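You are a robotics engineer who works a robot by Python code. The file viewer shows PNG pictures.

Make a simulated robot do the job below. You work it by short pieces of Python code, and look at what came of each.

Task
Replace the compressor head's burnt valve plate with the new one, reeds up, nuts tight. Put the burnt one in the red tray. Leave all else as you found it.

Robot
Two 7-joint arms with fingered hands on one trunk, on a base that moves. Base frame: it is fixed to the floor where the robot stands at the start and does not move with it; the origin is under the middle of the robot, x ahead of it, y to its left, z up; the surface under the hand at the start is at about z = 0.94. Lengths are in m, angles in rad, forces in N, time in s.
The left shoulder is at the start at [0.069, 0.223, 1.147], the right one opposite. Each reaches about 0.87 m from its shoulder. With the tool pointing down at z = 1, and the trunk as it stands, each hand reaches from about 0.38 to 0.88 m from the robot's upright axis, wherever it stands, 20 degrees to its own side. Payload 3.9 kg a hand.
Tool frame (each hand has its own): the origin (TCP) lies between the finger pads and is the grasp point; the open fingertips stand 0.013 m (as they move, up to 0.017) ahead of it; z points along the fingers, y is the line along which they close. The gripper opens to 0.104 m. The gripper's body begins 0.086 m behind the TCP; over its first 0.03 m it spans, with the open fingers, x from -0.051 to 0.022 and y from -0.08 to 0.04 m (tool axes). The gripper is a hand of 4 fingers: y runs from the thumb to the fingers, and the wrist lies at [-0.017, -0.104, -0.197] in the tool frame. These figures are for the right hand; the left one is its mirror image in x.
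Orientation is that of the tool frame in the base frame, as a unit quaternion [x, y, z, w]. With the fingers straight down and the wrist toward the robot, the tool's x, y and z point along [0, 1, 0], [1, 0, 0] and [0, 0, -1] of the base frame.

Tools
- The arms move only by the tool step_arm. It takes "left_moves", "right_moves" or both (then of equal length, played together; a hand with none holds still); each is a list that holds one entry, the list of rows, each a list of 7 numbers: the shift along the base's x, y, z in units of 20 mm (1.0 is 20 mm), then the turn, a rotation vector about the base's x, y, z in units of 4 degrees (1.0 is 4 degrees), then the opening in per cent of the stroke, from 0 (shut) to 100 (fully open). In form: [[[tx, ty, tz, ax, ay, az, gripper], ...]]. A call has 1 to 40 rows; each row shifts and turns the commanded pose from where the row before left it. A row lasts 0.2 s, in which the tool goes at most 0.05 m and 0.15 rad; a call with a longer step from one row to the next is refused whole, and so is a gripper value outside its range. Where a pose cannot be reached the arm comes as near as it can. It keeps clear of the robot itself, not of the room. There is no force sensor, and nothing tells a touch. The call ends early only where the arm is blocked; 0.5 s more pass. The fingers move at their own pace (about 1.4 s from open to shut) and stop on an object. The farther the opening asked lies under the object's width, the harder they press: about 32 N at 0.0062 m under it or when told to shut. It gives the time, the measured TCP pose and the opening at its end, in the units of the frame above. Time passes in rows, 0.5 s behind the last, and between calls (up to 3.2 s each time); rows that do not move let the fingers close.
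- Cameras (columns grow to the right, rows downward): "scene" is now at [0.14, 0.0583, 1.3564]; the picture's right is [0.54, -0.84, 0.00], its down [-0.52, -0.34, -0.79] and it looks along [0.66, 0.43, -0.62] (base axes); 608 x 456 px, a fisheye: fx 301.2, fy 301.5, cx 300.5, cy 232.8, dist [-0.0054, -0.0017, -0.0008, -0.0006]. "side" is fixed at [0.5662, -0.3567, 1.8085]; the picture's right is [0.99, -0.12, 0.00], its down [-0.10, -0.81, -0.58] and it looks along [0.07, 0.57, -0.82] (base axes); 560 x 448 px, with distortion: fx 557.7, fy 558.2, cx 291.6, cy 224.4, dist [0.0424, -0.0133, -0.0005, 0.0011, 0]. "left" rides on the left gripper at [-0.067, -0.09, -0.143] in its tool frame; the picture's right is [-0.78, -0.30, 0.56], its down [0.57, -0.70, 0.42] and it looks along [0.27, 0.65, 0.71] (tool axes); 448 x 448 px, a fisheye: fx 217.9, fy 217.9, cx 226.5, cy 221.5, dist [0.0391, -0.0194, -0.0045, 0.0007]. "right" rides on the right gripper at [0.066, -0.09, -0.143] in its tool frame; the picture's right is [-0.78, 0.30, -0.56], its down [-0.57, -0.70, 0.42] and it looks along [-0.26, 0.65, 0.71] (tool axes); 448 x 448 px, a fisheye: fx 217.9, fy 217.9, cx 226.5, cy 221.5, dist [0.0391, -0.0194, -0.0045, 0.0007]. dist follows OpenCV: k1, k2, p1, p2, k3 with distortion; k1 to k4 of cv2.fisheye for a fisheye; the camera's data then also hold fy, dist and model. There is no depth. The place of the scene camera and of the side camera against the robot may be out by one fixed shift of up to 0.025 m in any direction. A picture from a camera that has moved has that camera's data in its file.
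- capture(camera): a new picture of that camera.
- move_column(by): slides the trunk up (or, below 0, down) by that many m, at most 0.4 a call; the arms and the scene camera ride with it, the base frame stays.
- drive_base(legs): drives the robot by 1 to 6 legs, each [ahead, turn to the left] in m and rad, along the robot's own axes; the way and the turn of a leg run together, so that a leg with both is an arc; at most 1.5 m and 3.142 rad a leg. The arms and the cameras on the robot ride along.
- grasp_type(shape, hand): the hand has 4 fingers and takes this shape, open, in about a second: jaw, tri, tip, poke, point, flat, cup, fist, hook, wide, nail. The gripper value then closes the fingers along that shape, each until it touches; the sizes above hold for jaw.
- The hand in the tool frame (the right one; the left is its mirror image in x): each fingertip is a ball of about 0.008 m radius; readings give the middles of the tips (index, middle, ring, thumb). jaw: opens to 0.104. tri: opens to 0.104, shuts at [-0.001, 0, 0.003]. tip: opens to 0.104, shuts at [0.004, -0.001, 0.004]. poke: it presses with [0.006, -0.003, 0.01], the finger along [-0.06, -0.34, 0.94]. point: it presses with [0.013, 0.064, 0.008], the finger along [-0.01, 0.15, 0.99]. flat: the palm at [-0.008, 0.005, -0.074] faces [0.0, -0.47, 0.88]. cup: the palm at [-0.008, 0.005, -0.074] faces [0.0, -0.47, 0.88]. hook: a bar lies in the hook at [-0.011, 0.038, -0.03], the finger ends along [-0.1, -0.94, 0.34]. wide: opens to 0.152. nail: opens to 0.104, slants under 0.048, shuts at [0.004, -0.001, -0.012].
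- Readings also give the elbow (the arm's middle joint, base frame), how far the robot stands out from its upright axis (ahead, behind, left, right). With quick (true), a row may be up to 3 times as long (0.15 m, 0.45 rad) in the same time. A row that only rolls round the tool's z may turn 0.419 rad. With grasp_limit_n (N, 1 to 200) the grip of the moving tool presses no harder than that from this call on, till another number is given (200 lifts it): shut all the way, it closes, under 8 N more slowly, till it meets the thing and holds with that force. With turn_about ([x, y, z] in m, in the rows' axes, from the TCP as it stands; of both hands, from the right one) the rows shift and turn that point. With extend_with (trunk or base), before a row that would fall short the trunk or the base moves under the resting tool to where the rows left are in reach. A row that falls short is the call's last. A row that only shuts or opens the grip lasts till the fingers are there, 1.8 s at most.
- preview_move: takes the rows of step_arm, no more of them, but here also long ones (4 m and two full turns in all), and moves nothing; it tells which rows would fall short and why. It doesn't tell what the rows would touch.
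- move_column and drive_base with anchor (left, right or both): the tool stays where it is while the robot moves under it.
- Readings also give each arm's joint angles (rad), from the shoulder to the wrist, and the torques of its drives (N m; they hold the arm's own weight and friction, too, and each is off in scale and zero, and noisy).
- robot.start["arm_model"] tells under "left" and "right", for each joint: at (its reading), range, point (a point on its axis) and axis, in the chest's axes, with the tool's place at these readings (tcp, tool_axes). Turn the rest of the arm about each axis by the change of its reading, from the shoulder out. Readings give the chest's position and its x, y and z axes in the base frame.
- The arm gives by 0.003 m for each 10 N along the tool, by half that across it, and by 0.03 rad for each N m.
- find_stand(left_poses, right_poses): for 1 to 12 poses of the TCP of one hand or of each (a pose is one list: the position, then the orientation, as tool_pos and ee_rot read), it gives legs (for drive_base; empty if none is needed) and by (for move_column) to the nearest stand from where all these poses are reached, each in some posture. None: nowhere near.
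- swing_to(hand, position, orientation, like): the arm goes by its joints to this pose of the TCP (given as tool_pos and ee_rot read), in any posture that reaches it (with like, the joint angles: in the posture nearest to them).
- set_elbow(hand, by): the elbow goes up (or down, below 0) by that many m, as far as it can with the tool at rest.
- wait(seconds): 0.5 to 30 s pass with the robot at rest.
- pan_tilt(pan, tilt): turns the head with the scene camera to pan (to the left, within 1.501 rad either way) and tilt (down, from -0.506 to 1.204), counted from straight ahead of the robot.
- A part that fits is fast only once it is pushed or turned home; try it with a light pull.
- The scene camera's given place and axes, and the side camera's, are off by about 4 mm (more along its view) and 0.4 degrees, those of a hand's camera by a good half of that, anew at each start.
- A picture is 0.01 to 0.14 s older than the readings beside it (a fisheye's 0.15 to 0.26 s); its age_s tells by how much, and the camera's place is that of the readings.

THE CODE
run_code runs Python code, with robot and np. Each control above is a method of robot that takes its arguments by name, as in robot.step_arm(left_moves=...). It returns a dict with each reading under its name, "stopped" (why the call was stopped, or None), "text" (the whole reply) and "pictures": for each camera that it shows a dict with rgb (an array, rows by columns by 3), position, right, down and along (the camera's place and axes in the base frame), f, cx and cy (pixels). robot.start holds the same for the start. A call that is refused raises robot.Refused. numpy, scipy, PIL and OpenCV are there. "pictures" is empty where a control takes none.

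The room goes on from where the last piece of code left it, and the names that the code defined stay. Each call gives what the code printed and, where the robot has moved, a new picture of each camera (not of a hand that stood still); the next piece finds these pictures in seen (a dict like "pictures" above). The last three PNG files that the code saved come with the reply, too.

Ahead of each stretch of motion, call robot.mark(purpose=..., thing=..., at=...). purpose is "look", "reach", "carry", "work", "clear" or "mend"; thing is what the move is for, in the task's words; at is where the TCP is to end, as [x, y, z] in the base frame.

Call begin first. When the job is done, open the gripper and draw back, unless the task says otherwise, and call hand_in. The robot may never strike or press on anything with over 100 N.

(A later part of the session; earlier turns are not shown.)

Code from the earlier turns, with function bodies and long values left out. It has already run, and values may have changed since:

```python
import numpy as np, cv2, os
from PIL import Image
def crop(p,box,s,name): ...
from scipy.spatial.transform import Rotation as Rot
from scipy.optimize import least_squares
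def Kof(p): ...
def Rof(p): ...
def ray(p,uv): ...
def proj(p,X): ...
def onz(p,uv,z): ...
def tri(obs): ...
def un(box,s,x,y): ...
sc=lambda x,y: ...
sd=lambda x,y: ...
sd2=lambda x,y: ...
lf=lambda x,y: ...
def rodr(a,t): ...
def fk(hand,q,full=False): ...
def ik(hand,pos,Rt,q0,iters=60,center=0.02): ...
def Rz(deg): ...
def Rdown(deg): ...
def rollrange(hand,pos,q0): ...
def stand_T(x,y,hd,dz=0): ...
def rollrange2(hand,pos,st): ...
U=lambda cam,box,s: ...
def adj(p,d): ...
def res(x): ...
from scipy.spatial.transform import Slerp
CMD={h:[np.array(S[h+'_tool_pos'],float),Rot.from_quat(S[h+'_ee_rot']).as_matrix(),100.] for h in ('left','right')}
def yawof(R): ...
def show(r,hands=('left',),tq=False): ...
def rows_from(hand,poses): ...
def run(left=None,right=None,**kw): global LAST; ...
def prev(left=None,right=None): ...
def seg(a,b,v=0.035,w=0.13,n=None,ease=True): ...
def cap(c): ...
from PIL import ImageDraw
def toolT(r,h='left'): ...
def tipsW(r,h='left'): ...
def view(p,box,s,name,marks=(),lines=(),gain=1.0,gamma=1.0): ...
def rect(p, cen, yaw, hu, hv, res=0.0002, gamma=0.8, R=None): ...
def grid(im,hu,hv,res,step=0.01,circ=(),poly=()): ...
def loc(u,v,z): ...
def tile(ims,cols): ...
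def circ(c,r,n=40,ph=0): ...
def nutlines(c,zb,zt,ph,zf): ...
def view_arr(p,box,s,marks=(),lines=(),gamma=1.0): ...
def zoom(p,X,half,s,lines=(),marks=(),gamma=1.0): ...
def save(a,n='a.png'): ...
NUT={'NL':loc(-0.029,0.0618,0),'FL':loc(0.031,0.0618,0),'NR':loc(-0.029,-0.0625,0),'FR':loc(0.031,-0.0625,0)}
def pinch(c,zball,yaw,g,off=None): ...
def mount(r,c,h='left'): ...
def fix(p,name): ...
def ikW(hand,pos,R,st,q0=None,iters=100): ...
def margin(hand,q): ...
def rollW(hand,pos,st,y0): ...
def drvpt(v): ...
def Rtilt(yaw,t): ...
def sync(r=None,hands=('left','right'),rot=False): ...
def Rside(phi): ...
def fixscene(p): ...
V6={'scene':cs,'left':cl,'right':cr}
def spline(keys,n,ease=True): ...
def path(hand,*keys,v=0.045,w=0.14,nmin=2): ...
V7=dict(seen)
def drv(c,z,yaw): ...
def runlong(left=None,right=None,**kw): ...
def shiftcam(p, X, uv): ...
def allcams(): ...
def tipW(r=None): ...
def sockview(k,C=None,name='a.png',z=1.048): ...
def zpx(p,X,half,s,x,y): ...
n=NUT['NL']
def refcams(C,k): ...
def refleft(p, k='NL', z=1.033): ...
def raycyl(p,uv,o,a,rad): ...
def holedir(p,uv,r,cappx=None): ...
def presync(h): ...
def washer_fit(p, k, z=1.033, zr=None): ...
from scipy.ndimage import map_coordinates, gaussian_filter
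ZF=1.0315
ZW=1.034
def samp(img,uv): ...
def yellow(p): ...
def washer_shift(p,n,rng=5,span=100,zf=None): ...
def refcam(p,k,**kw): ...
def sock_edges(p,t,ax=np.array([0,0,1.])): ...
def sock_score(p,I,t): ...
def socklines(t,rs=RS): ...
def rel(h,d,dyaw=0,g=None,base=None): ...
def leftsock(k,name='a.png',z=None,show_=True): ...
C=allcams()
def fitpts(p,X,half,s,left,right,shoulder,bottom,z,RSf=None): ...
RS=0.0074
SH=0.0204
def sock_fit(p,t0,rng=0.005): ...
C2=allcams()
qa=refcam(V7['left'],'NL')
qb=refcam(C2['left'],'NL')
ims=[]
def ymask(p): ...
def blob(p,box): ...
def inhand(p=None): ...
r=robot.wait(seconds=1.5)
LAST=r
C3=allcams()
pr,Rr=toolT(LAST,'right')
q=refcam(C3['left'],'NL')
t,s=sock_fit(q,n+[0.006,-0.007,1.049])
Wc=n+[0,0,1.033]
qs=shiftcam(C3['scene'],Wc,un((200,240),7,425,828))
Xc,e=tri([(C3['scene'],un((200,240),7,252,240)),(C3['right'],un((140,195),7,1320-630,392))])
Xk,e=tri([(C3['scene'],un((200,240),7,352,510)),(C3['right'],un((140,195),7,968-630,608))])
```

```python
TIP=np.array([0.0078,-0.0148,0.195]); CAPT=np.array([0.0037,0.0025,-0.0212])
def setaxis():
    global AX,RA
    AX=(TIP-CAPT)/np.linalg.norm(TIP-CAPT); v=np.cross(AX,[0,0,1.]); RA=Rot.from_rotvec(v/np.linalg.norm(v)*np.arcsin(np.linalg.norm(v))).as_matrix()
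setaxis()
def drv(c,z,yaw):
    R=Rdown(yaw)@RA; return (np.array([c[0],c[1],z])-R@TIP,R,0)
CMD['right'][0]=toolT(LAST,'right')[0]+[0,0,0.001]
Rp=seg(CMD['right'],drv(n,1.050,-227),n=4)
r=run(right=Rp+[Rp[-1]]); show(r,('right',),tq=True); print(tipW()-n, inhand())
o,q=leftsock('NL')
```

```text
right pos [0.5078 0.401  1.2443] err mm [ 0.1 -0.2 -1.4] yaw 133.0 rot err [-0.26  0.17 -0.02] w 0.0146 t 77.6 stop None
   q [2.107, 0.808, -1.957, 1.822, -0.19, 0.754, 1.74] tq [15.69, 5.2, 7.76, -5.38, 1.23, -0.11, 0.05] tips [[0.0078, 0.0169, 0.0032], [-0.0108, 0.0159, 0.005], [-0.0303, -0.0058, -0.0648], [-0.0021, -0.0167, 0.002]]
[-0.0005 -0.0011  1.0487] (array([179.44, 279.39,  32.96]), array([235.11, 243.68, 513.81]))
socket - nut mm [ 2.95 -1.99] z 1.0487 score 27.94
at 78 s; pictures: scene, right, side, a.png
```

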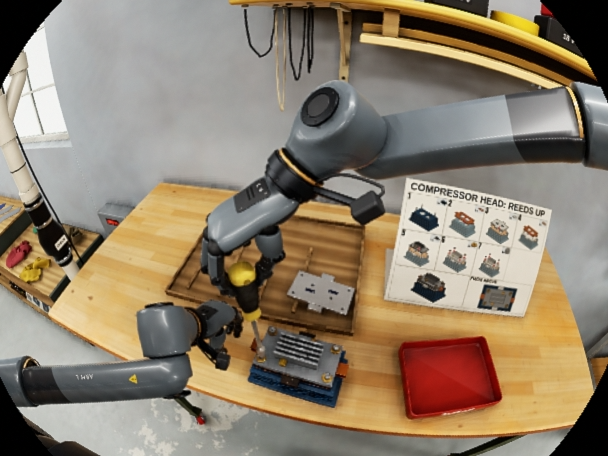

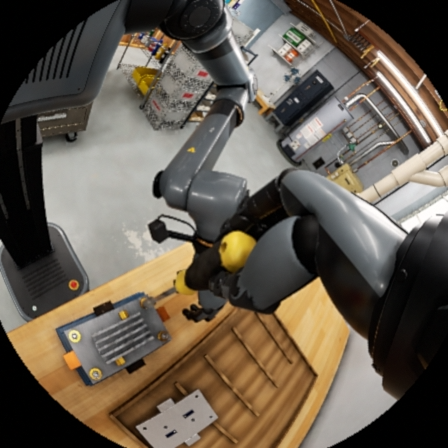

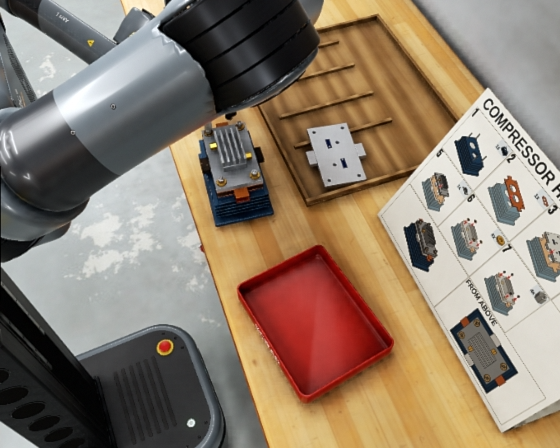

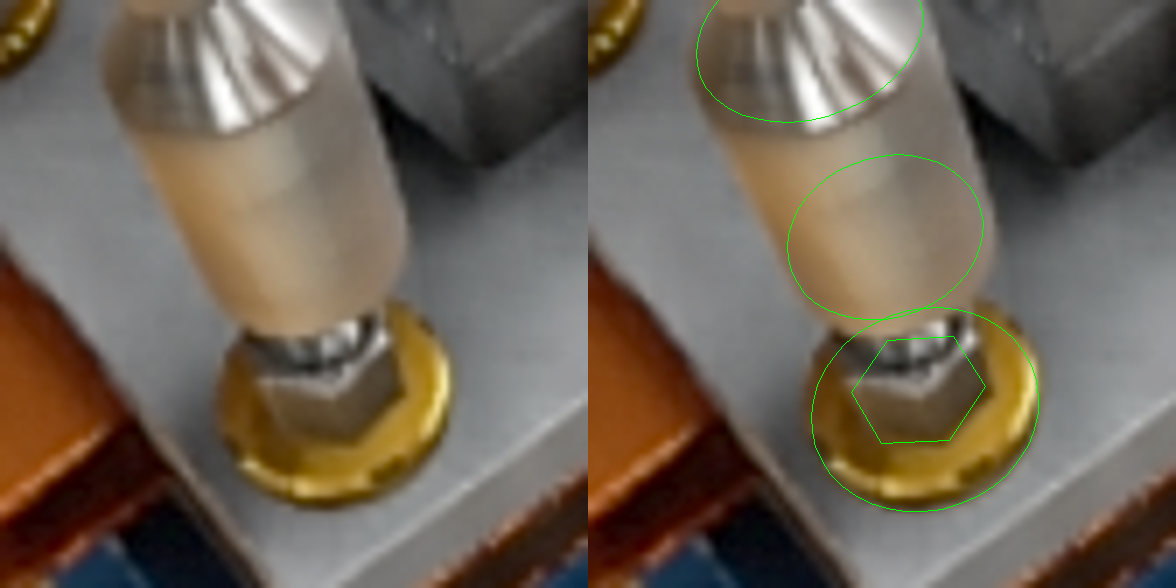

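```python
def colimg(p):
    a=p['rgb'].astype(float)**0.7*5.3; m=a.mean(2,keepdims=True); return m+(a-m)*3
def sock_refine(p,t0,free=(0,1),rs=None,sh=None,srch=3.0,it=4):
    global RS,SH
    I=colimg(p); t=np.array(t0,float); offs=np.arange(-srch,srch+.01,0.2)
    for k in range(it):
        U,N,Wt=sock_edges(p,t); Q=U[:,None]+offs[None,:,None]*N[:,None]
        D=samp(I,Q+0.7*N[:,None])-samp(I,Q-0.7*N[:,None]); G=np.linalg.norm(D,axis=2)
        G[28:45]=np.abs(D[28:45].mean(2))
        for a,b in ((0,14),(14,28),(28,45),(45,62)):
            G[a:b]=gaussian_filter(G[a:b],(1.0,0),mode='nearest')
        G=G*np.exp(-0.5*(offs/(srch*0.9))**2)[None]
        j=G.argmax(1); E=U+offs[j][:,None]*N; w=np.sqrt(np.minimum(G.max(1),30)/30)*np.where(np.arange(62)>=45,0.5,1)
        def res(x):
            tt=t.copy(); tt[list(free)]+=x*1e-3; U2,N2,_=sock_edges(p,tt); return w*((E-U2)*N2).sum(1)
        o=least_squares(res,np.zeros(len(free)),loss='soft_l1',f_scale=0.4); t[list(free)]+=o.x*1e-3
    return t,np.sqrt(np.mean(o.fun**2)),E
t0=n+[0.0015,-0.002,1.0487]
for fr in ((0,1),(0,1,2)):
    t,e,E=sock_refine(q,t0,fr); print(t-n,e)
im=zoom(q,n+[0,0,1.052],45,10,socklines(t),gamma=0.7); I_=Image.fromarray(im); d=ImageDraw.Draw(I_); u=proj(q,n+[0,0,1.052])
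for e_ in E:
    x,y=(e_-[int(u[0])-45,int(u[1])-45]+.5)*10-.5; d.ellipse([x-2,y-2,x+2,y+2],fill=(255,0,255))
I_.save('a.png')
```

```text
[ 0.0025 -0.0018  1.0487] 0.6508622472420051
[ 0.0006 -0.0014  1.051 ] 0.5545485741273399
at 78 s; pictures: a.png
```

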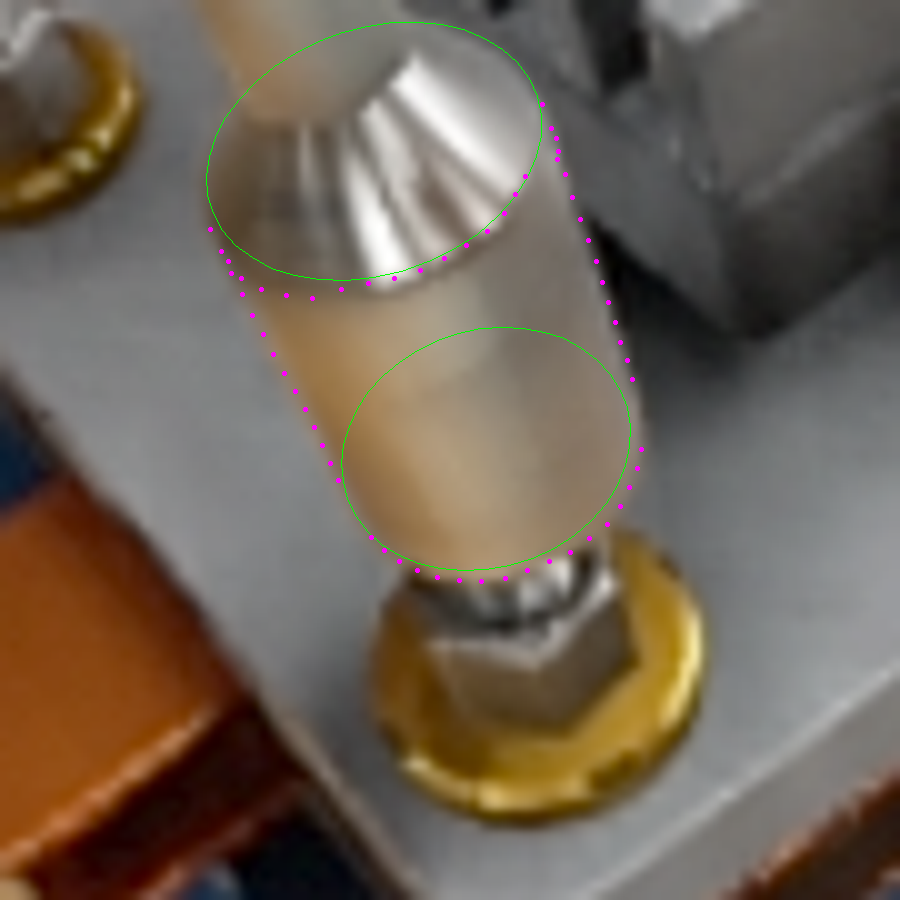

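```python
def socklines(t): return [circ(t,RS),circ(t+[0,0,SH],RS)]
def leftsock(k,name='a.png',z=None,show_=True,t0=None):
    n=NUT[k]; q=refcam(cap('left'),k); t0=tipW() if t0 is None else t0
    if z is not None: t0[2]=z
    t,s=sock_fit(q,t0); t,e,E=sock_refine(q,t,srch=2.0,it=2); t3,e3,_=sock_refine(q,t,(0,1,2),srch=2.0,it=2)
    if show_: save(np.hstack([zoom(q,n+[0,0,1.048],44,7,gamma=0.7),zoom(q,n+[0,0,1.048],44,7,socklines(t)+[circ(n+[0,0,ZF],0.009)],gamma=0.7)]),name)
    print('socket - nut mm',np.round((t-n)[:2]*1e3,2),'z',round(t[2],4),'rms',round(e,2),'| free z',np.round((t3-n)*1e3,1)); return t-n,q
def learn(tipworld):
    global TIP
    p,R=toolT(LAST,'right'); TIP=R.T@(tipworld-p)
learn(n+[0.0019,-0.0017,1.0495]); print(TIP)
CMD['right'][0]=toolT(LAST,'right')[0]+[0,0,0.0012]
Rp=[drv(n,1.0495,-227),drv(n,1.0495,-227),drv(n,1.045,-227),drv(n,1.041,-227)]
r=run(right=Rp); show(r,('right',),tq=True); print(tipW()-n, inhand())
o,q=leftsock('NL',z=1.045)
```

```text
[ 0.0064 -0.0168  0.194 ]
right pos [0.5053 0.4019 1.2399] err mm [-0.   0.1  4.1] yaw 132.9 rot err [ 0.03  0.04 -0.14] w 0.0136 t 78.8 stop None
   q [2.1, 0.803, -1.955, 1.829, -0.194, 0.735, 1.74] tq [11.1, 2.5, 3.31, -2.81, -0.34, 0.11, 0.0] tips [[0.0084, 0.0185, 0.0051], [-0.0109, 0.0105, 0.0026], [-0.0303, -0.0058, -0.0648], [0.001, -0.0152, 0.0028]]
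[-0.0002  0.0002  1.0451] (array([176.54, 279.06,  36.15]), array([232.72, 241.22, 567.48]))
socket - nut mm [-2.8 -1.8] z 1.045 rms 0.47 | free z [  -4.1   -1.5 1046.9]
at 79 s; pictures: scene, right, side, a.png
```

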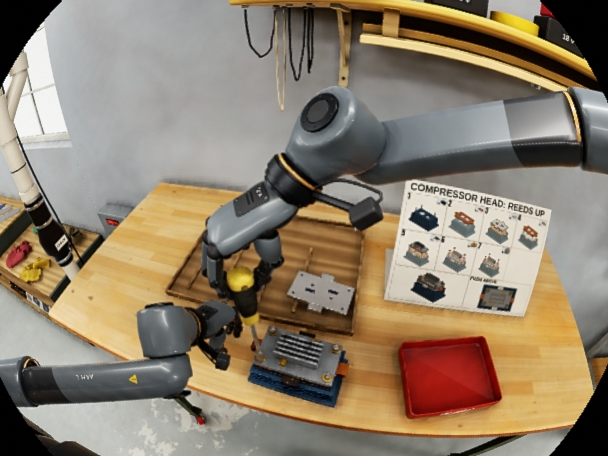

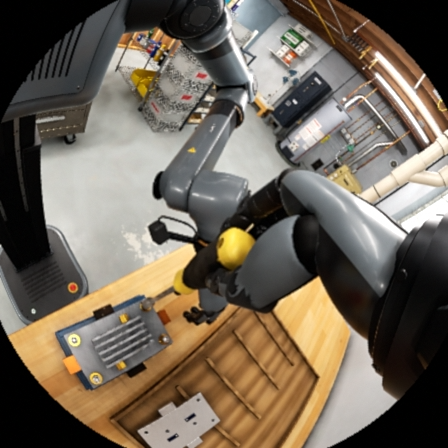

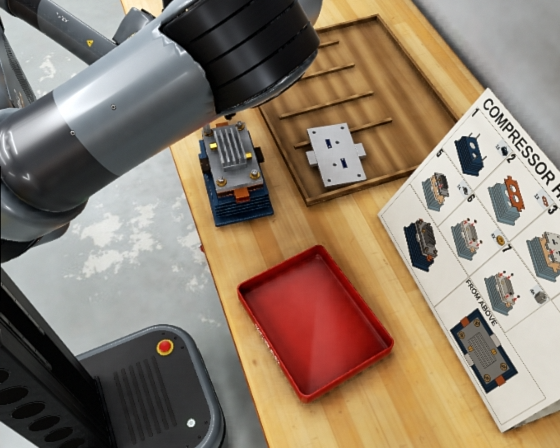

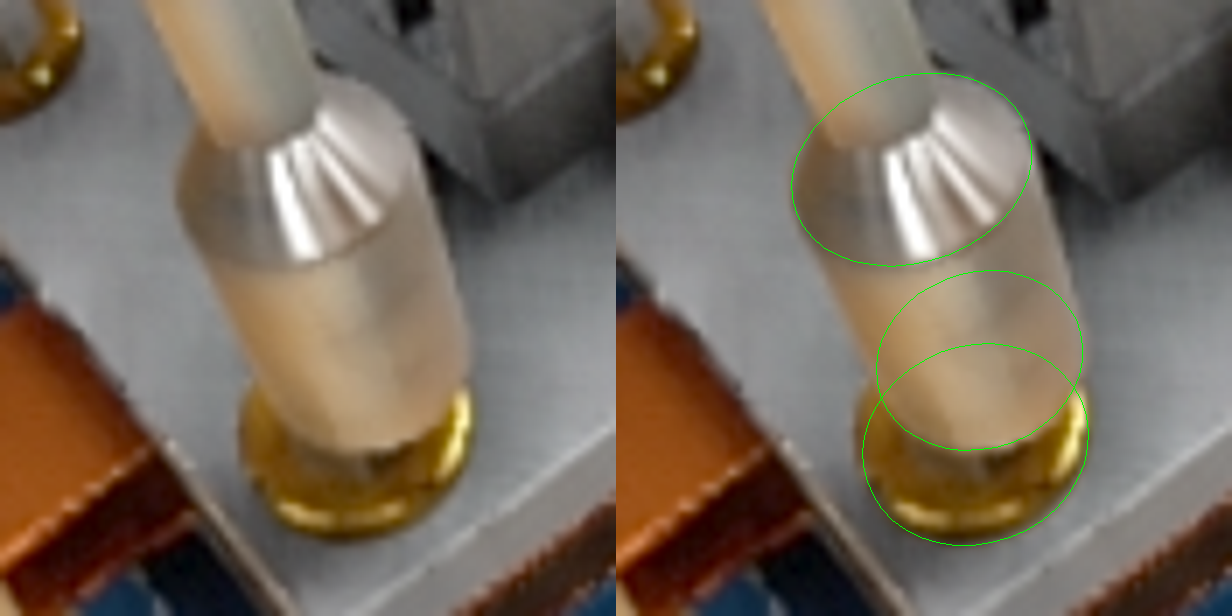

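```python
pr,Rr=toolT(LAST,'right'); tipw=n+[-0.003,-0.0017,1.045]; capw=pr+Rr@[0.0062,0.0032,-0.021]
axw=(capw-tipw)/np.linalg.norm(capw-tipw); print(axw,np.linalg.norm(capw-tipw))
G=tipw+axw*0.150; RL=Rside(-85); pL=G-RL@[0,0,0.002]; print(pL)
sync(hands=('left',))
Rm=Slerp([0,1],Rot.from_matrix([CMD['left'][1],RL]))(0.5).as_matrix()
pre=(pL-0.05*RL[:,2],RL,62)
Lp=path('left',(np.array([0.515,0.485,1.10]),Rm,50),pre,(pL,RL,58),v=0.048,w=0.148)
t=prev(Lp); print(len(Lp),t)
for p,R,g in Lp: print(np.round(p,3),np.round(p+R@[-0.066,-0.09,-0.143],3),np.round(p+R@[0.017,-0.104,-0.197],3))
```

```text
[-0.0081  0.0056  1.    ] 0.21598001664325095
[0.4998 0.4001 1.195 ]
15 every row is in reach
left fingertips at the last pose, as now bent (base frame): [[0.524, 0.399, 1.203], [0.525, 0.399, 1.183], [0.524, 0.402, 1.162], [0.477, 0.396, 1.194]]
[0.518 0.49  1.001] [0.438 0.421 1.149] [0.411 0.504 1.197]
[0.518 0.49  1.014] [0.436 0.434 1.166] [0.409 0.521 1.207]
[0.518 0.489 1.029] [0.434 0.45  1.185] [0.407 0.541 1.216]
[0.517 0.489 1.046] [0.431 0.468 1.204] [0.404 0.562 1.223]
[0.517 0.488 1.064] [0.428 0.488 1.222] [0.401 0.584 1.228]
[0.516 0.486 1.082] [0.425 0.508 1.237] [0.398 0.605 1.23 ]
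[0.515 0.485 1.101] [0.421 0.529 1.249] [0.395 0.623 1.229]
[0.512 0.483 1.121] [0.416 0.548 1.261] [0.391 0.638 1.226]
[0.508 0.479 1.144] [0.41  0.564 1.271] [0.386 0.649 1.224]
[0.503 0.474 1.165] [0.404 0.575 1.278] [0.381 0.653 1.219]
[0.499 0.468 1.182] [0.398 0.583 1.279] [0.377 0.652 1.21 ]
[0.496 0.459 1.192] [0.395 0.586 1.273] [0.375 0.647 1.197]
[0.495 0.45  1.195] [0.393 0.585 1.262] [0.375 0.638 1.179]
[0.497 0.428 1.195] [0.395 0.562 1.261] [0.376 0.615 1.178]
[0.5   0.4   1.195] [0.398 0.535 1.261] [0.379 0.587 1.178]
at 79 s; pictures: scene, side
```

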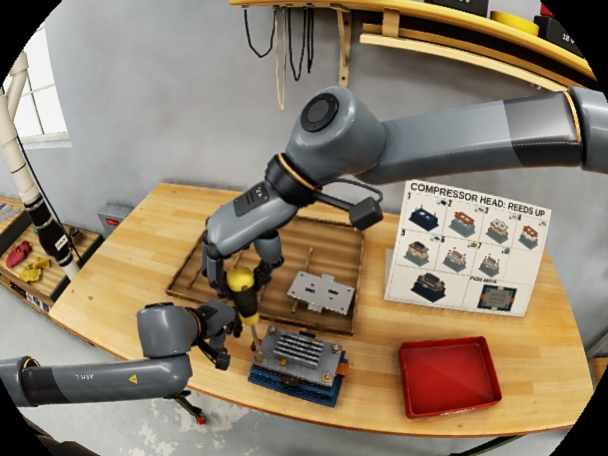

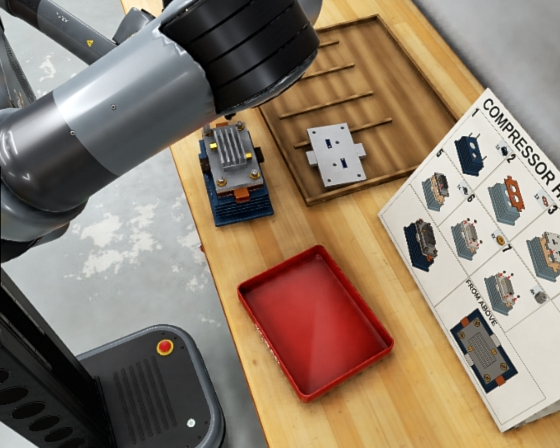

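```python
robot.mark(purpose='mend',thing='nut driver',at=list(pL))
r=run(Lp+[Lp[-1]],[rel('right',[0,0,0.002])]); show(r,('left','right'),tq=True); print(inhand())
cs=fixscene(cap('scene')); cl=cap('left'); pl,Rl=toolT(r)
axl=np.array([pl+Rl@[x,0,0.002] for x in (-0.078,0.150)])
view(cs,(150,220,300,380),6,'a.png',marks=[tipsW(r)],lines=[axl],gamma=0.6)
view(cl,(110,130,430,360),4,'b.png',marks=[tipsW(r),tipsW(r,'right')],lines=[axl],gamma=0.6)
```

```text
left pos [0.5011 0.4021 1.1951] err mm [1.3 2.  0.1] yaw 5.0 rot err [ 0.01 -0.34  0.04] w 0.0601 t 83.6 stop None
   q [-0.456, 1.094, 0.136, 2.368, 2.541, -0.641, 0.105] tq [2.27, 9.25, 6.91, 4.45, 0.5, 0.1, -0.34] tips [[-0.0096, 0.0378, 0.004], [0.0106, 0.0383, 0.0041], [0.0332, 0.0384, 0.0007], [-0.0003, -0.0397, 0.0028]]
right pos [0.5065 0.4043 1.2409] err mm [1.2 2.5 3.1] yaw 132.9 rot err [ 0.25  0.12 -0.14] w 0.0125 t 83.6 stop None
   q [2.1, 0.805, -1.955, 1.833, -0.188, 0.733, 1.735] tq [12.61, 3.13, 3.88, -3.15, -0.03, 0.36, 0.14] tips [[0.0084, 0.0185, 0.0051], [-0.0104, 0.0117, 0.0034], [-0.0303, -0.0058, -0.0648], [-0.002, -0.0164, 0.0018]]
(array([178.28, 275.7 ,  39.73]), array([233.08, 242.34, 558.72]))
at 84 s; pictures: scene, left, side, a.png, b.png
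```

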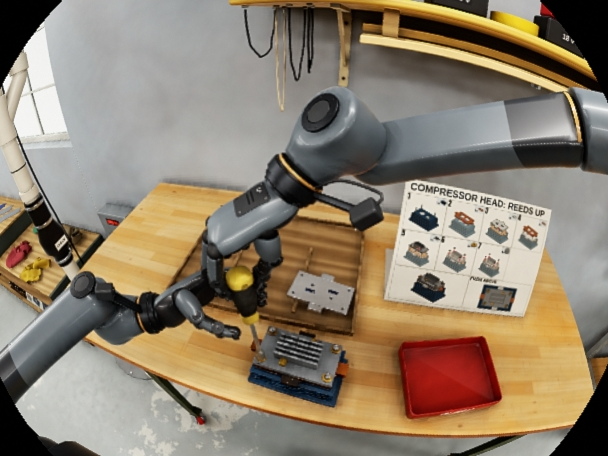

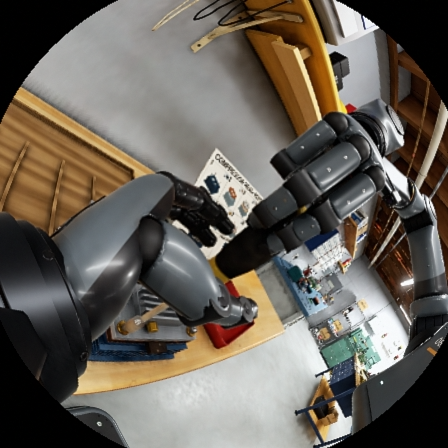

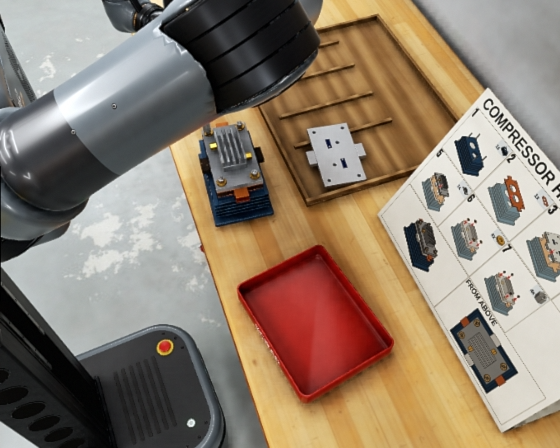

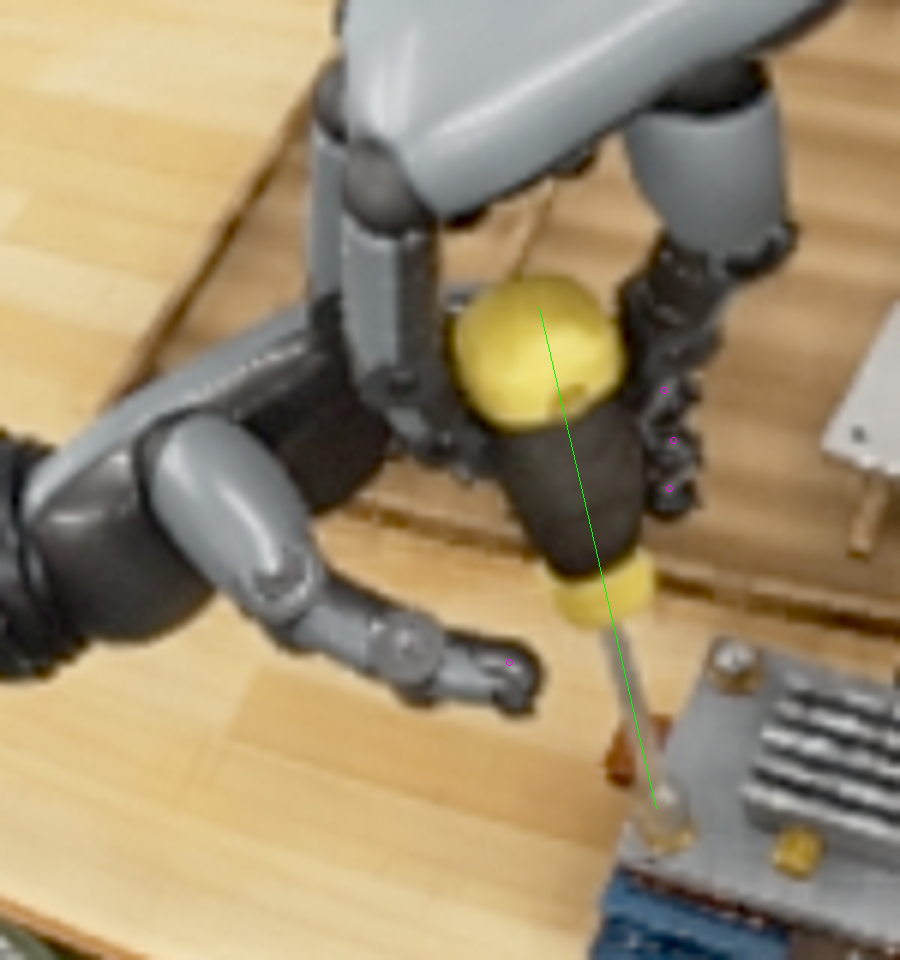

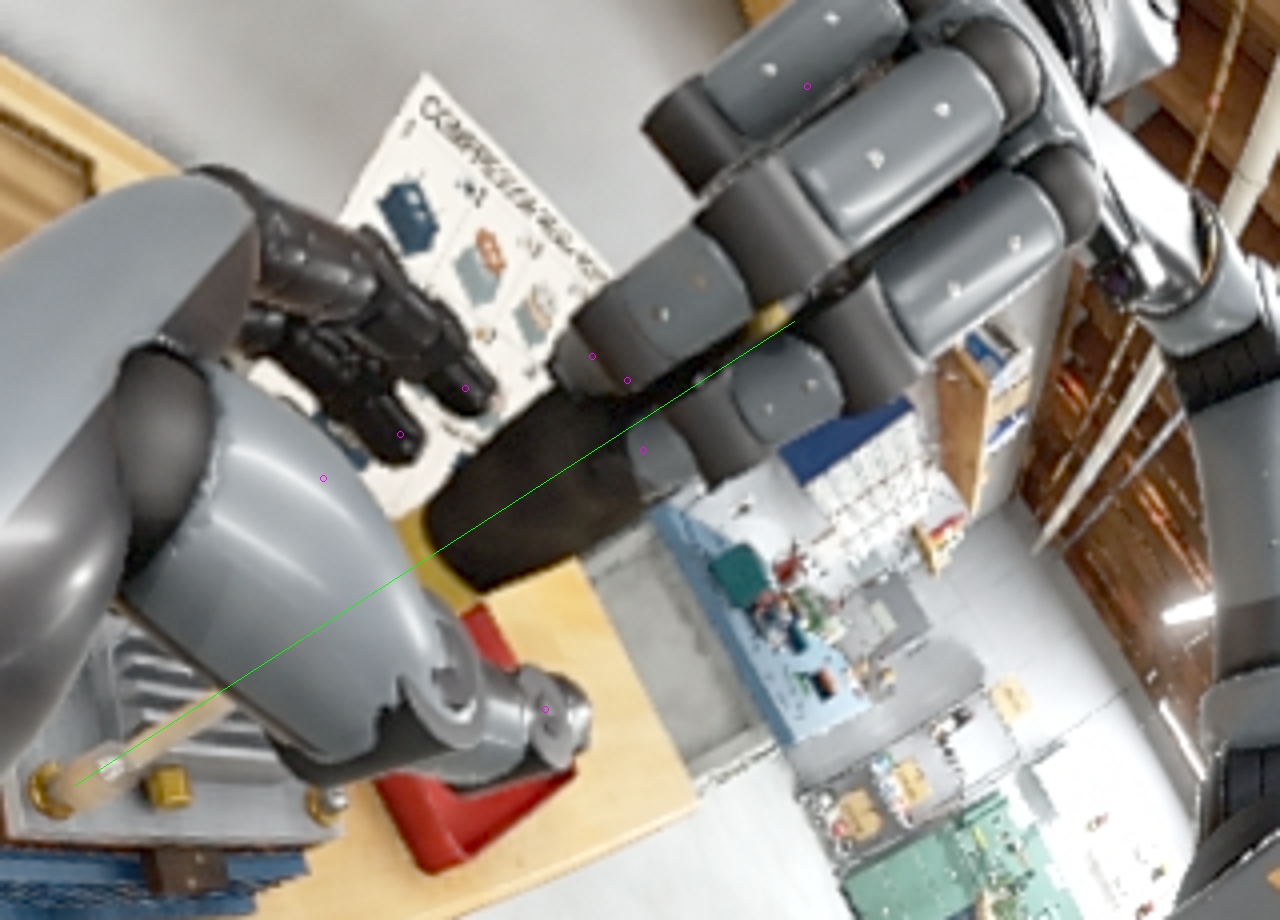

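```python
p,R,g=CMD['left']
r=run([(p,R,0)],grasp_limit_n=20); show(r,('left','right'),tq=True)
if r['left_width']>0.015:
    p,R,g=CMD['right']; p2=toolT(r,'right')[0]
    r=run(right=[(p,R,45),(p+[0,0,0.002],R,45)]); show(r,('left','right'),tq=True)
cs=fixscene(cap('scene')); cl=cap('left'); cr=cap('right'); pl,Rl=toolT(r)
axl=np.array([pl+Rl@[x,0,0.002] for x in (-0.078,0.150)])
view(cs,(190,240,300,380),7,'a.png',marks=[tipsW(r)],lines=[axl,circ(n+[0,0,ZW],0.009)],gamma=0.6)
view(cl,(110,170,330,360),5,'b.png',marks=[tipsW(r),tipsW(r,'right')],lines=[axl,circ(n+[0,0,ZW],0.009)],gamma=0.6)
view(cr,(130,195,290,335),6,'c.png',marks=[tipsW(r,'right')],lines=[axl,circ(n+[0,0,ZW],0.009)],gamma=0.6)
```

```text
left pos [0.501  0.4017 1.1937] err mm [ 1.2  1.6 -1.3] yaw 4.9 rot err [ 0.13 -0.34 -0.07] w 0.0243 t 86.1 stop None
   q [-0.456, 1.096, 0.134, 2.37, 2.539, -0.639, 0.105] tq [3.24, 8.44, 6.88, 4.85, 0.58, 0.08, -0.33] tips [[-0.0086, 0.0217, 0.0038], [0.0105, 0.021, 0.0036], [0.0319, 0.0155, -0.0004], [-0.0005, -0.0176, 0.0023]]
right pos [0.5067 0.4039 1.2411] err mm [1.4 2.1 3.3] yaw 132.9 rot err [ 0.29  0.02 -0.15] w 0.0115 t 86.1 stop None
   q [2.101, 0.805, -1.955, 1.831, -0.188, 0.733, 1.735] tq [12.7, 2.98, 3.74, -3.16, -0.06, 0.37, 0.1] tips [[0.0084, 0.0185, 0.0051], [-0.0104, 0.0117, 0.0034], [-0.0303, -0.0058, -0.0648], [-0.0002, -0.0165, 0.0014]]
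left pos [0.5012 0.4015 1.1937] err mm [ 1.4  1.4 -1.3] yaw 4.9 rot err [ 0.13 -0.34 -0.07] w 0.0237 t 87.8 stop None
   q [-0.454, 1.094, 0.134, 2.37, 2.539, -0.639, 0.103] tq [3.31, 8.07, 7.08, 4.73, 0.66, 0.07, -0.21] tips [[-0.0087, 0.0212, 0.0038], [0.011, 0.0199, 0.0043], [0.0313, 0.0151, -0.0008], [0.0003, -0.0184, 0.0026]]
right pos [0.5051 0.4027 1.2387] err mm [-0.2  0.9 -1.1] yaw 133.0 rot err [-0.31  0.27 -0.02] w 0.0473 t 87.8 stop None
   q [2.103, 0.799, -1.96, 1.829, -0.19, 0.738, 1.738] tq [15.52, 5.31, 7.08, -4.98, 1.01, -0.12, 0.1] tips [[0.0108, 0.031, 0.0044], [-0.0108, 0.0321, 0.0042], [-0.0298, -0.0069, -0.0538], [-0.0002, -0.0327, 0.004]]
at 88 s; pictures: scene, right, left, side, a.png, b.png, c.png
```

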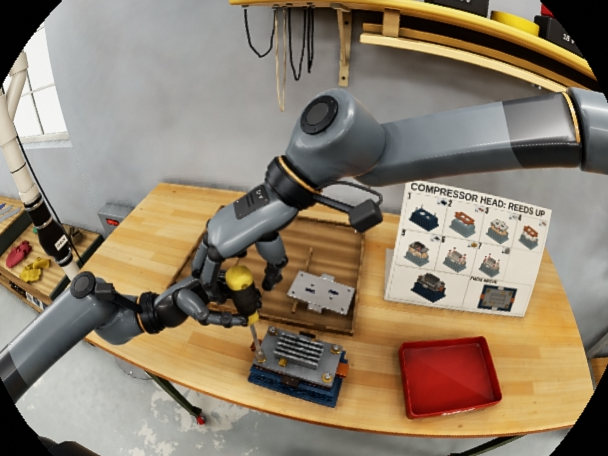

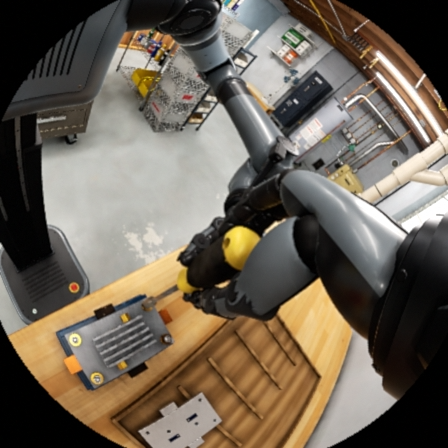

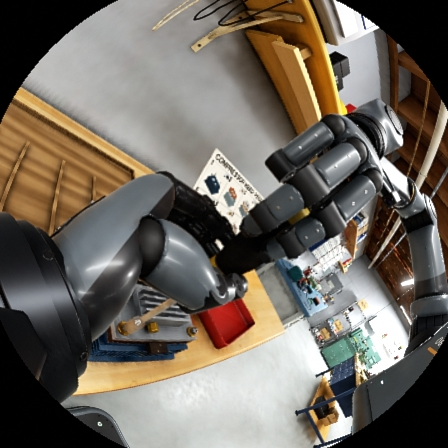

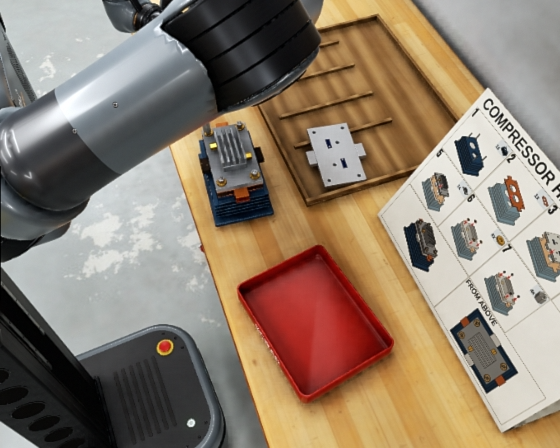

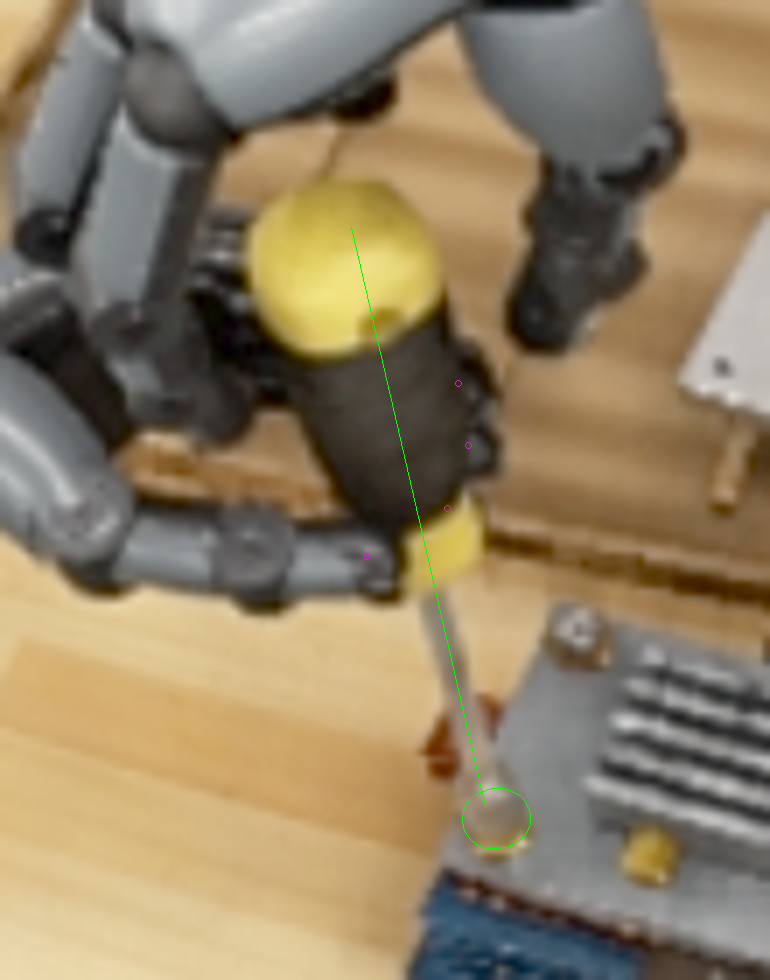

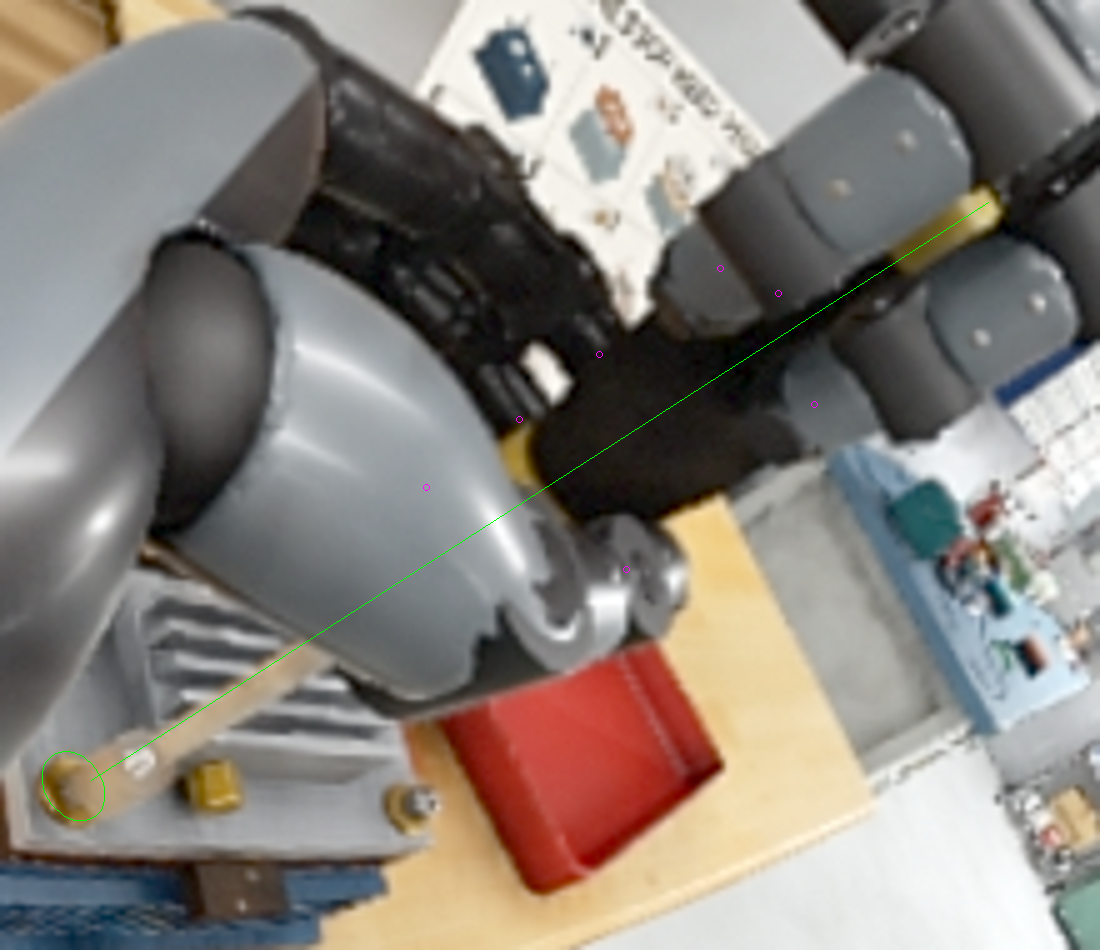

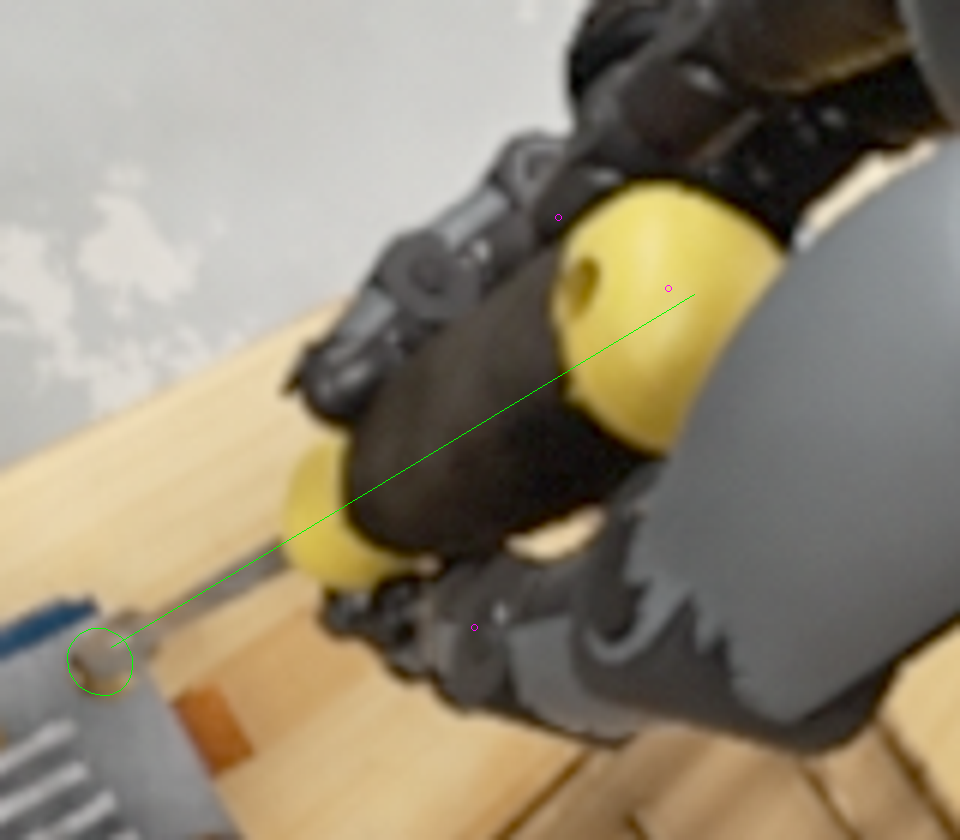

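```python
Xc,e=tri([(cs,un((190,240),7,345,268)),(cr,un((130,195),6,672,315))]); print('cap',Xc-n,e)
Wc=n+[0,0,1.033]
obs=[(shiftcam(cl,Wc,un((110,170),5,72,790)),un((110,170),5,140,768)),(shiftcam(cs,Wc,un((190,240),7,498,826)),un((190,240),7,490,790))]
print(tri(obs)[0]-n)
AX0=np.array([0,-0.052,1.]); AX0/=np.linalg.norm(AX0); GC=np.array([-0.0005,0,0.004])
TIP=GC+AX0*0.187; CAPT=GC-AX0*0.029; setaxis()
d=np.array([0.003,0.0015,0])
Lp=[rel('left',[0,0,0.003]),rel('left',d+[0,0,0.003]),rel('left',d+[0,0,0.003]),rel('left',d+[0,0,-0.0005])]
capxy=Xc+d
CMD['right'][0]=toolT(LAST,'right')[0]+[0,0,0.001]
p,R,_=drv(capxy,1.045,-275)
Rp=seg(CMD['right'],(p,R,45),n=9)
r=run(Lp,Rp); show(r,('left','right'),tq=True)
def view4(k,zc=1.05,name='a.png',lines=()):
    C=allcams(); n=NUT[k]; X=n+[0,0,zc]; L=[circ(n+[0,0,ZW],0.009)]+socklines(n+[0,0,1.045])+list(lines)
    ims=[zoom(C[c],X,18,10,gamma=0.7) for c in ('left','right','side','scene')]+[zoom(C[c],X,18,10,L,gamma=0.7) for c in ('left','right','side','scene')]
    save(tile(ims,4),name); return C
C=view4('NL')
pr,Rr=toolT(r,'right')
view(C['right'],(130,195,290,335),5,'c.png',marks=[tipsW(r,'right')],lines=[np.array([pr+Rr@CAPT,pr+Rr@TIP])],gamma=0.6)
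```

```text
cap [-0.004   0.0036  1.262 ] [array([-0.5, -1.2]), array([-2.1,  0.1])]
[-0.0024 -0.0022  1.0601]
left pos [0.5032 0.4017 1.1931] err mm [ 0.4  0.1 -1.4] yaw 4.9 rot err [ 0.13 -0.34 -0.07] w 0.0237 t 90.1 stop None
   q [-0.44, 1.093, 0.124, 2.361, 2.534, -0.639, 0.108] tq [2.27, 9.35, 6.44, 4.42, 0.27, 0.11, -0.31] tips [[-0.0087, 0.0212, 0.0038], [0.011, 0.0199, 0.0043], [0.0313, 0.0151, -0.0008], [-0.0016, -0.0184, 0.0034]]
right pos [0.5039 0.4033 1.2357] err mm [ 1.2 -0.7 -0.3] yaw 85.2 rot err [-0.1   0.24  0.19] w 0.0471 t 90.1 stop None
   q [2.573, 0.759, -2.295, 2.164, -0.066, 0.124, 2.456] tq [11.51, 4.84, 3.84, -6.8, 0.58, -0.55, 0.01] tips [[0.0108, 0.031, 0.0044], [-0.0108, 0.0321, 0.0042], [-0.0298, -0.0069, -0.0538], [-0.0002, -0.0327, 0.004]]
at 90 s; pictures: scene, right, side, a.png, c.png
```

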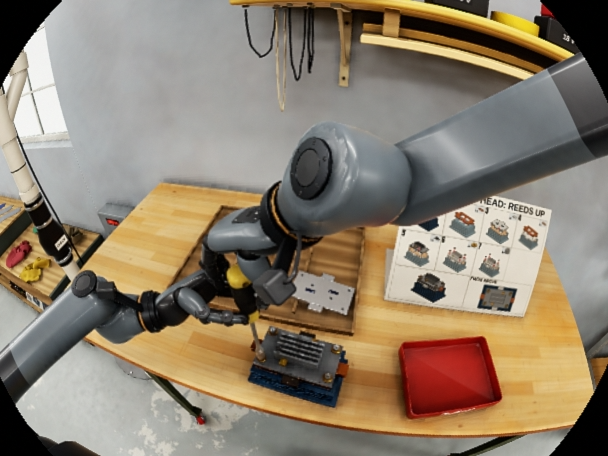

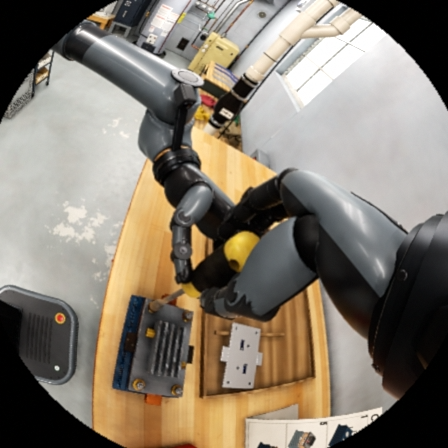

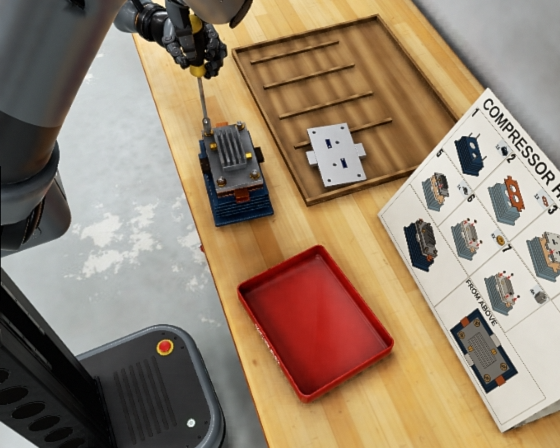

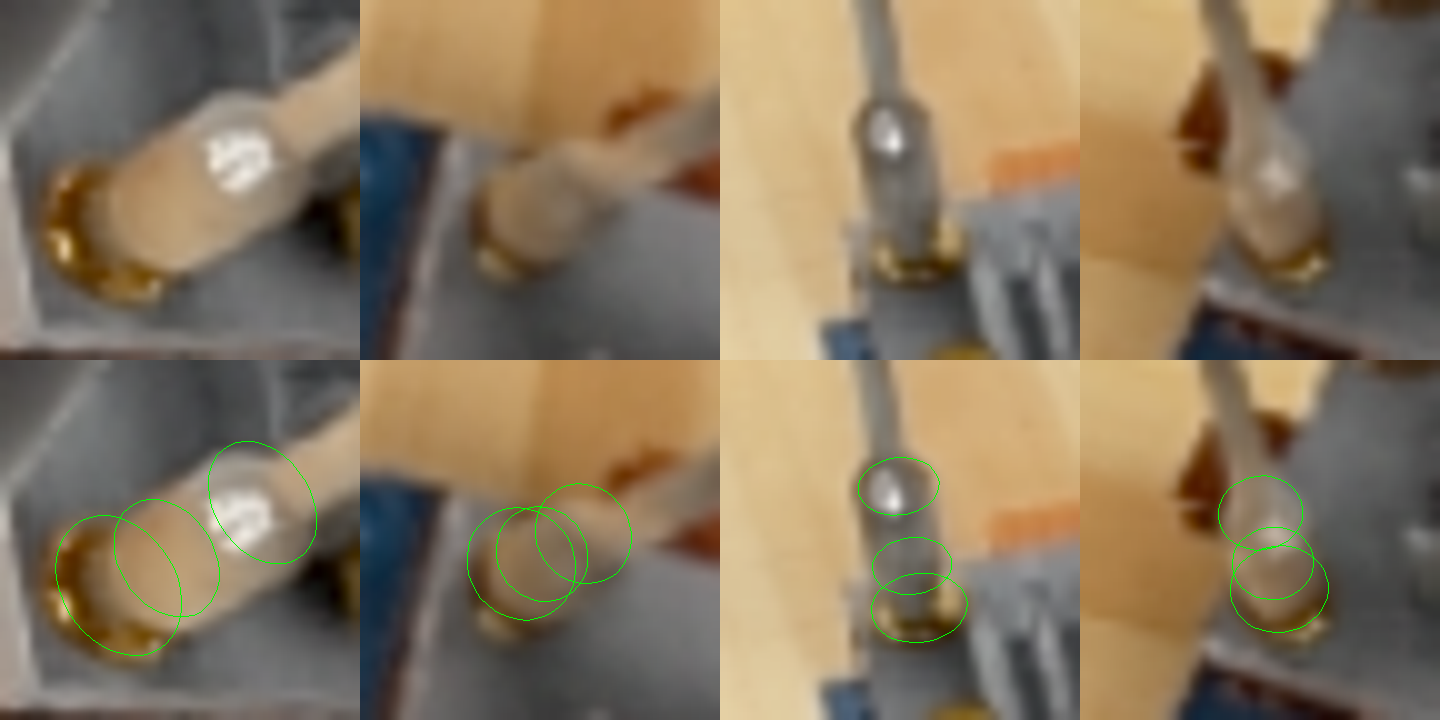

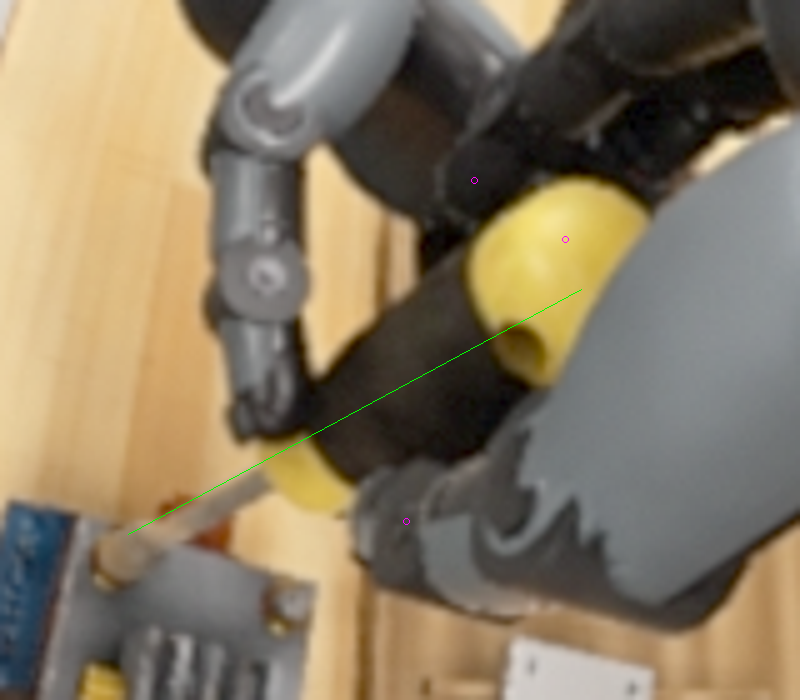

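```python
GRIP=21
def drv(c,z,yaw,g=None):
    R=Rdown(yaw)@RA; return (np.array([c[0],c[1],z])-R@TIP,R,GRIP if g is None else g)
robot.mark(purpose='work',thing='near left nut',at=list(drv(n,1.042,85)[0]))
r=run(right=[rel('right',[0,0,0],g=GRIP),rel('right',[0,0,0],g=GRIP)]); show(r,('right',),tq=True); print(inhand())
r=run([rel('left',[0,0,0],g=38)]); show(r,('left','right'),tq=True); print(inhand())
a=CMD['right']; b=drv(n,1.0425,-275)
Rp=seg(a,b,n=2)+[drv(n,1.0425,-275+8.3*i) for i in range(1,19)]
r=run(right=Rp); show(r,('right',),tq=True); print(inhand(),tipW()-n)
C=view4('NL')
```

```text
right pos [0.5037 0.4034 1.2357] err mm [ 1.  -0.6 -0.3] yaw 85.2 rot err [-0.21  0.25  0.19] w 0.0246 t 91.8 stop None
   q [2.573, 0.759, -2.295, 2.164, -0.066, 0.124, 2.454] tq [11.43, 4.83, 4.34, -6.87, 0.6, -0.77, 0.04] tips [[0.0088, 0.0208, 0.0034], [-0.0109, 0.0187, 0.0033], [-0.0307, -0.0073, -0.0626], [-0.0004, -0.0195, 0.0013]]
(array([195.1 , 293.77,   5.28]), array([237.49, 243.53, 228.28]))
left pos [0.503  0.4036 1.1934] err mm [ 0.2  2.  -1.1] yaw 4.9 rot err [ 0.13 -0.34 -0.07] w 0.0389 t 93.3 stop None
   q [-0.44, 1.094, 0.124, 2.361, 2.536, -0.639, 0.108] tq [3.14, 8.27, 6.87, 4.5, 0.53, 0.19, -0.3] tips [[-0.0088, 0.0264, 0.004], [0.0109, 0.0277, 0.0043], [0.0319, 0.0277, 0.0016], [0.0008, -0.0278, 0.0035]]
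right pos [0.5038 0.4035 1.236 ] err mm [ 1.1 -0.5  0. ] yaw 85.2 rot err [-0.22  0.13  0.19] w 0.0243 t 93.3 stop None
   q [2.574, 0.759, -2.295, 2.164, -0.066, 0.126, 2.454] tq [11.12, 4.34, 3.66, -6.03, 0.51, -0.59, 0.03] tips [[0.0088, 0.0208, 0.0034], [-0.0112, 0.0193, 0.0039], [-0.0301, -0.0043, -0.0641], [0.0005, -0.0212, 0.0024]]
(array([188.77, 279.14,   1.35]), array([237.83, 243.39, 253.93]))
right pos [0.5029 0.3986 1.2349] err mm [-1.8 -0.3  1.4] yaw -125.9 rot err [ 0.15 -0.17 -0.29] w 0.0237 t 97.7 stop None
   q [2.066, 0.19, -1.819, 1.086, -0.55, 1.908, 0.483] tq [14.16, 6.7, 4.12, -4.21, 0.33, -0.11, 0.03] tips [[0.0087, 0.019, 0.0036], [-0.0104, 0.0183, 0.0029], [-0.0301, -0.0043, -0.0641], [0.0005, -0.0212, 0.0024]]
(array([185.7 , 271.35,  29.01]), array([236.48, 244.78,  45.75])) [-0.0013  0.0002  1.0439]
at 98 s; pictures: scene, right, left, side, a.png
```

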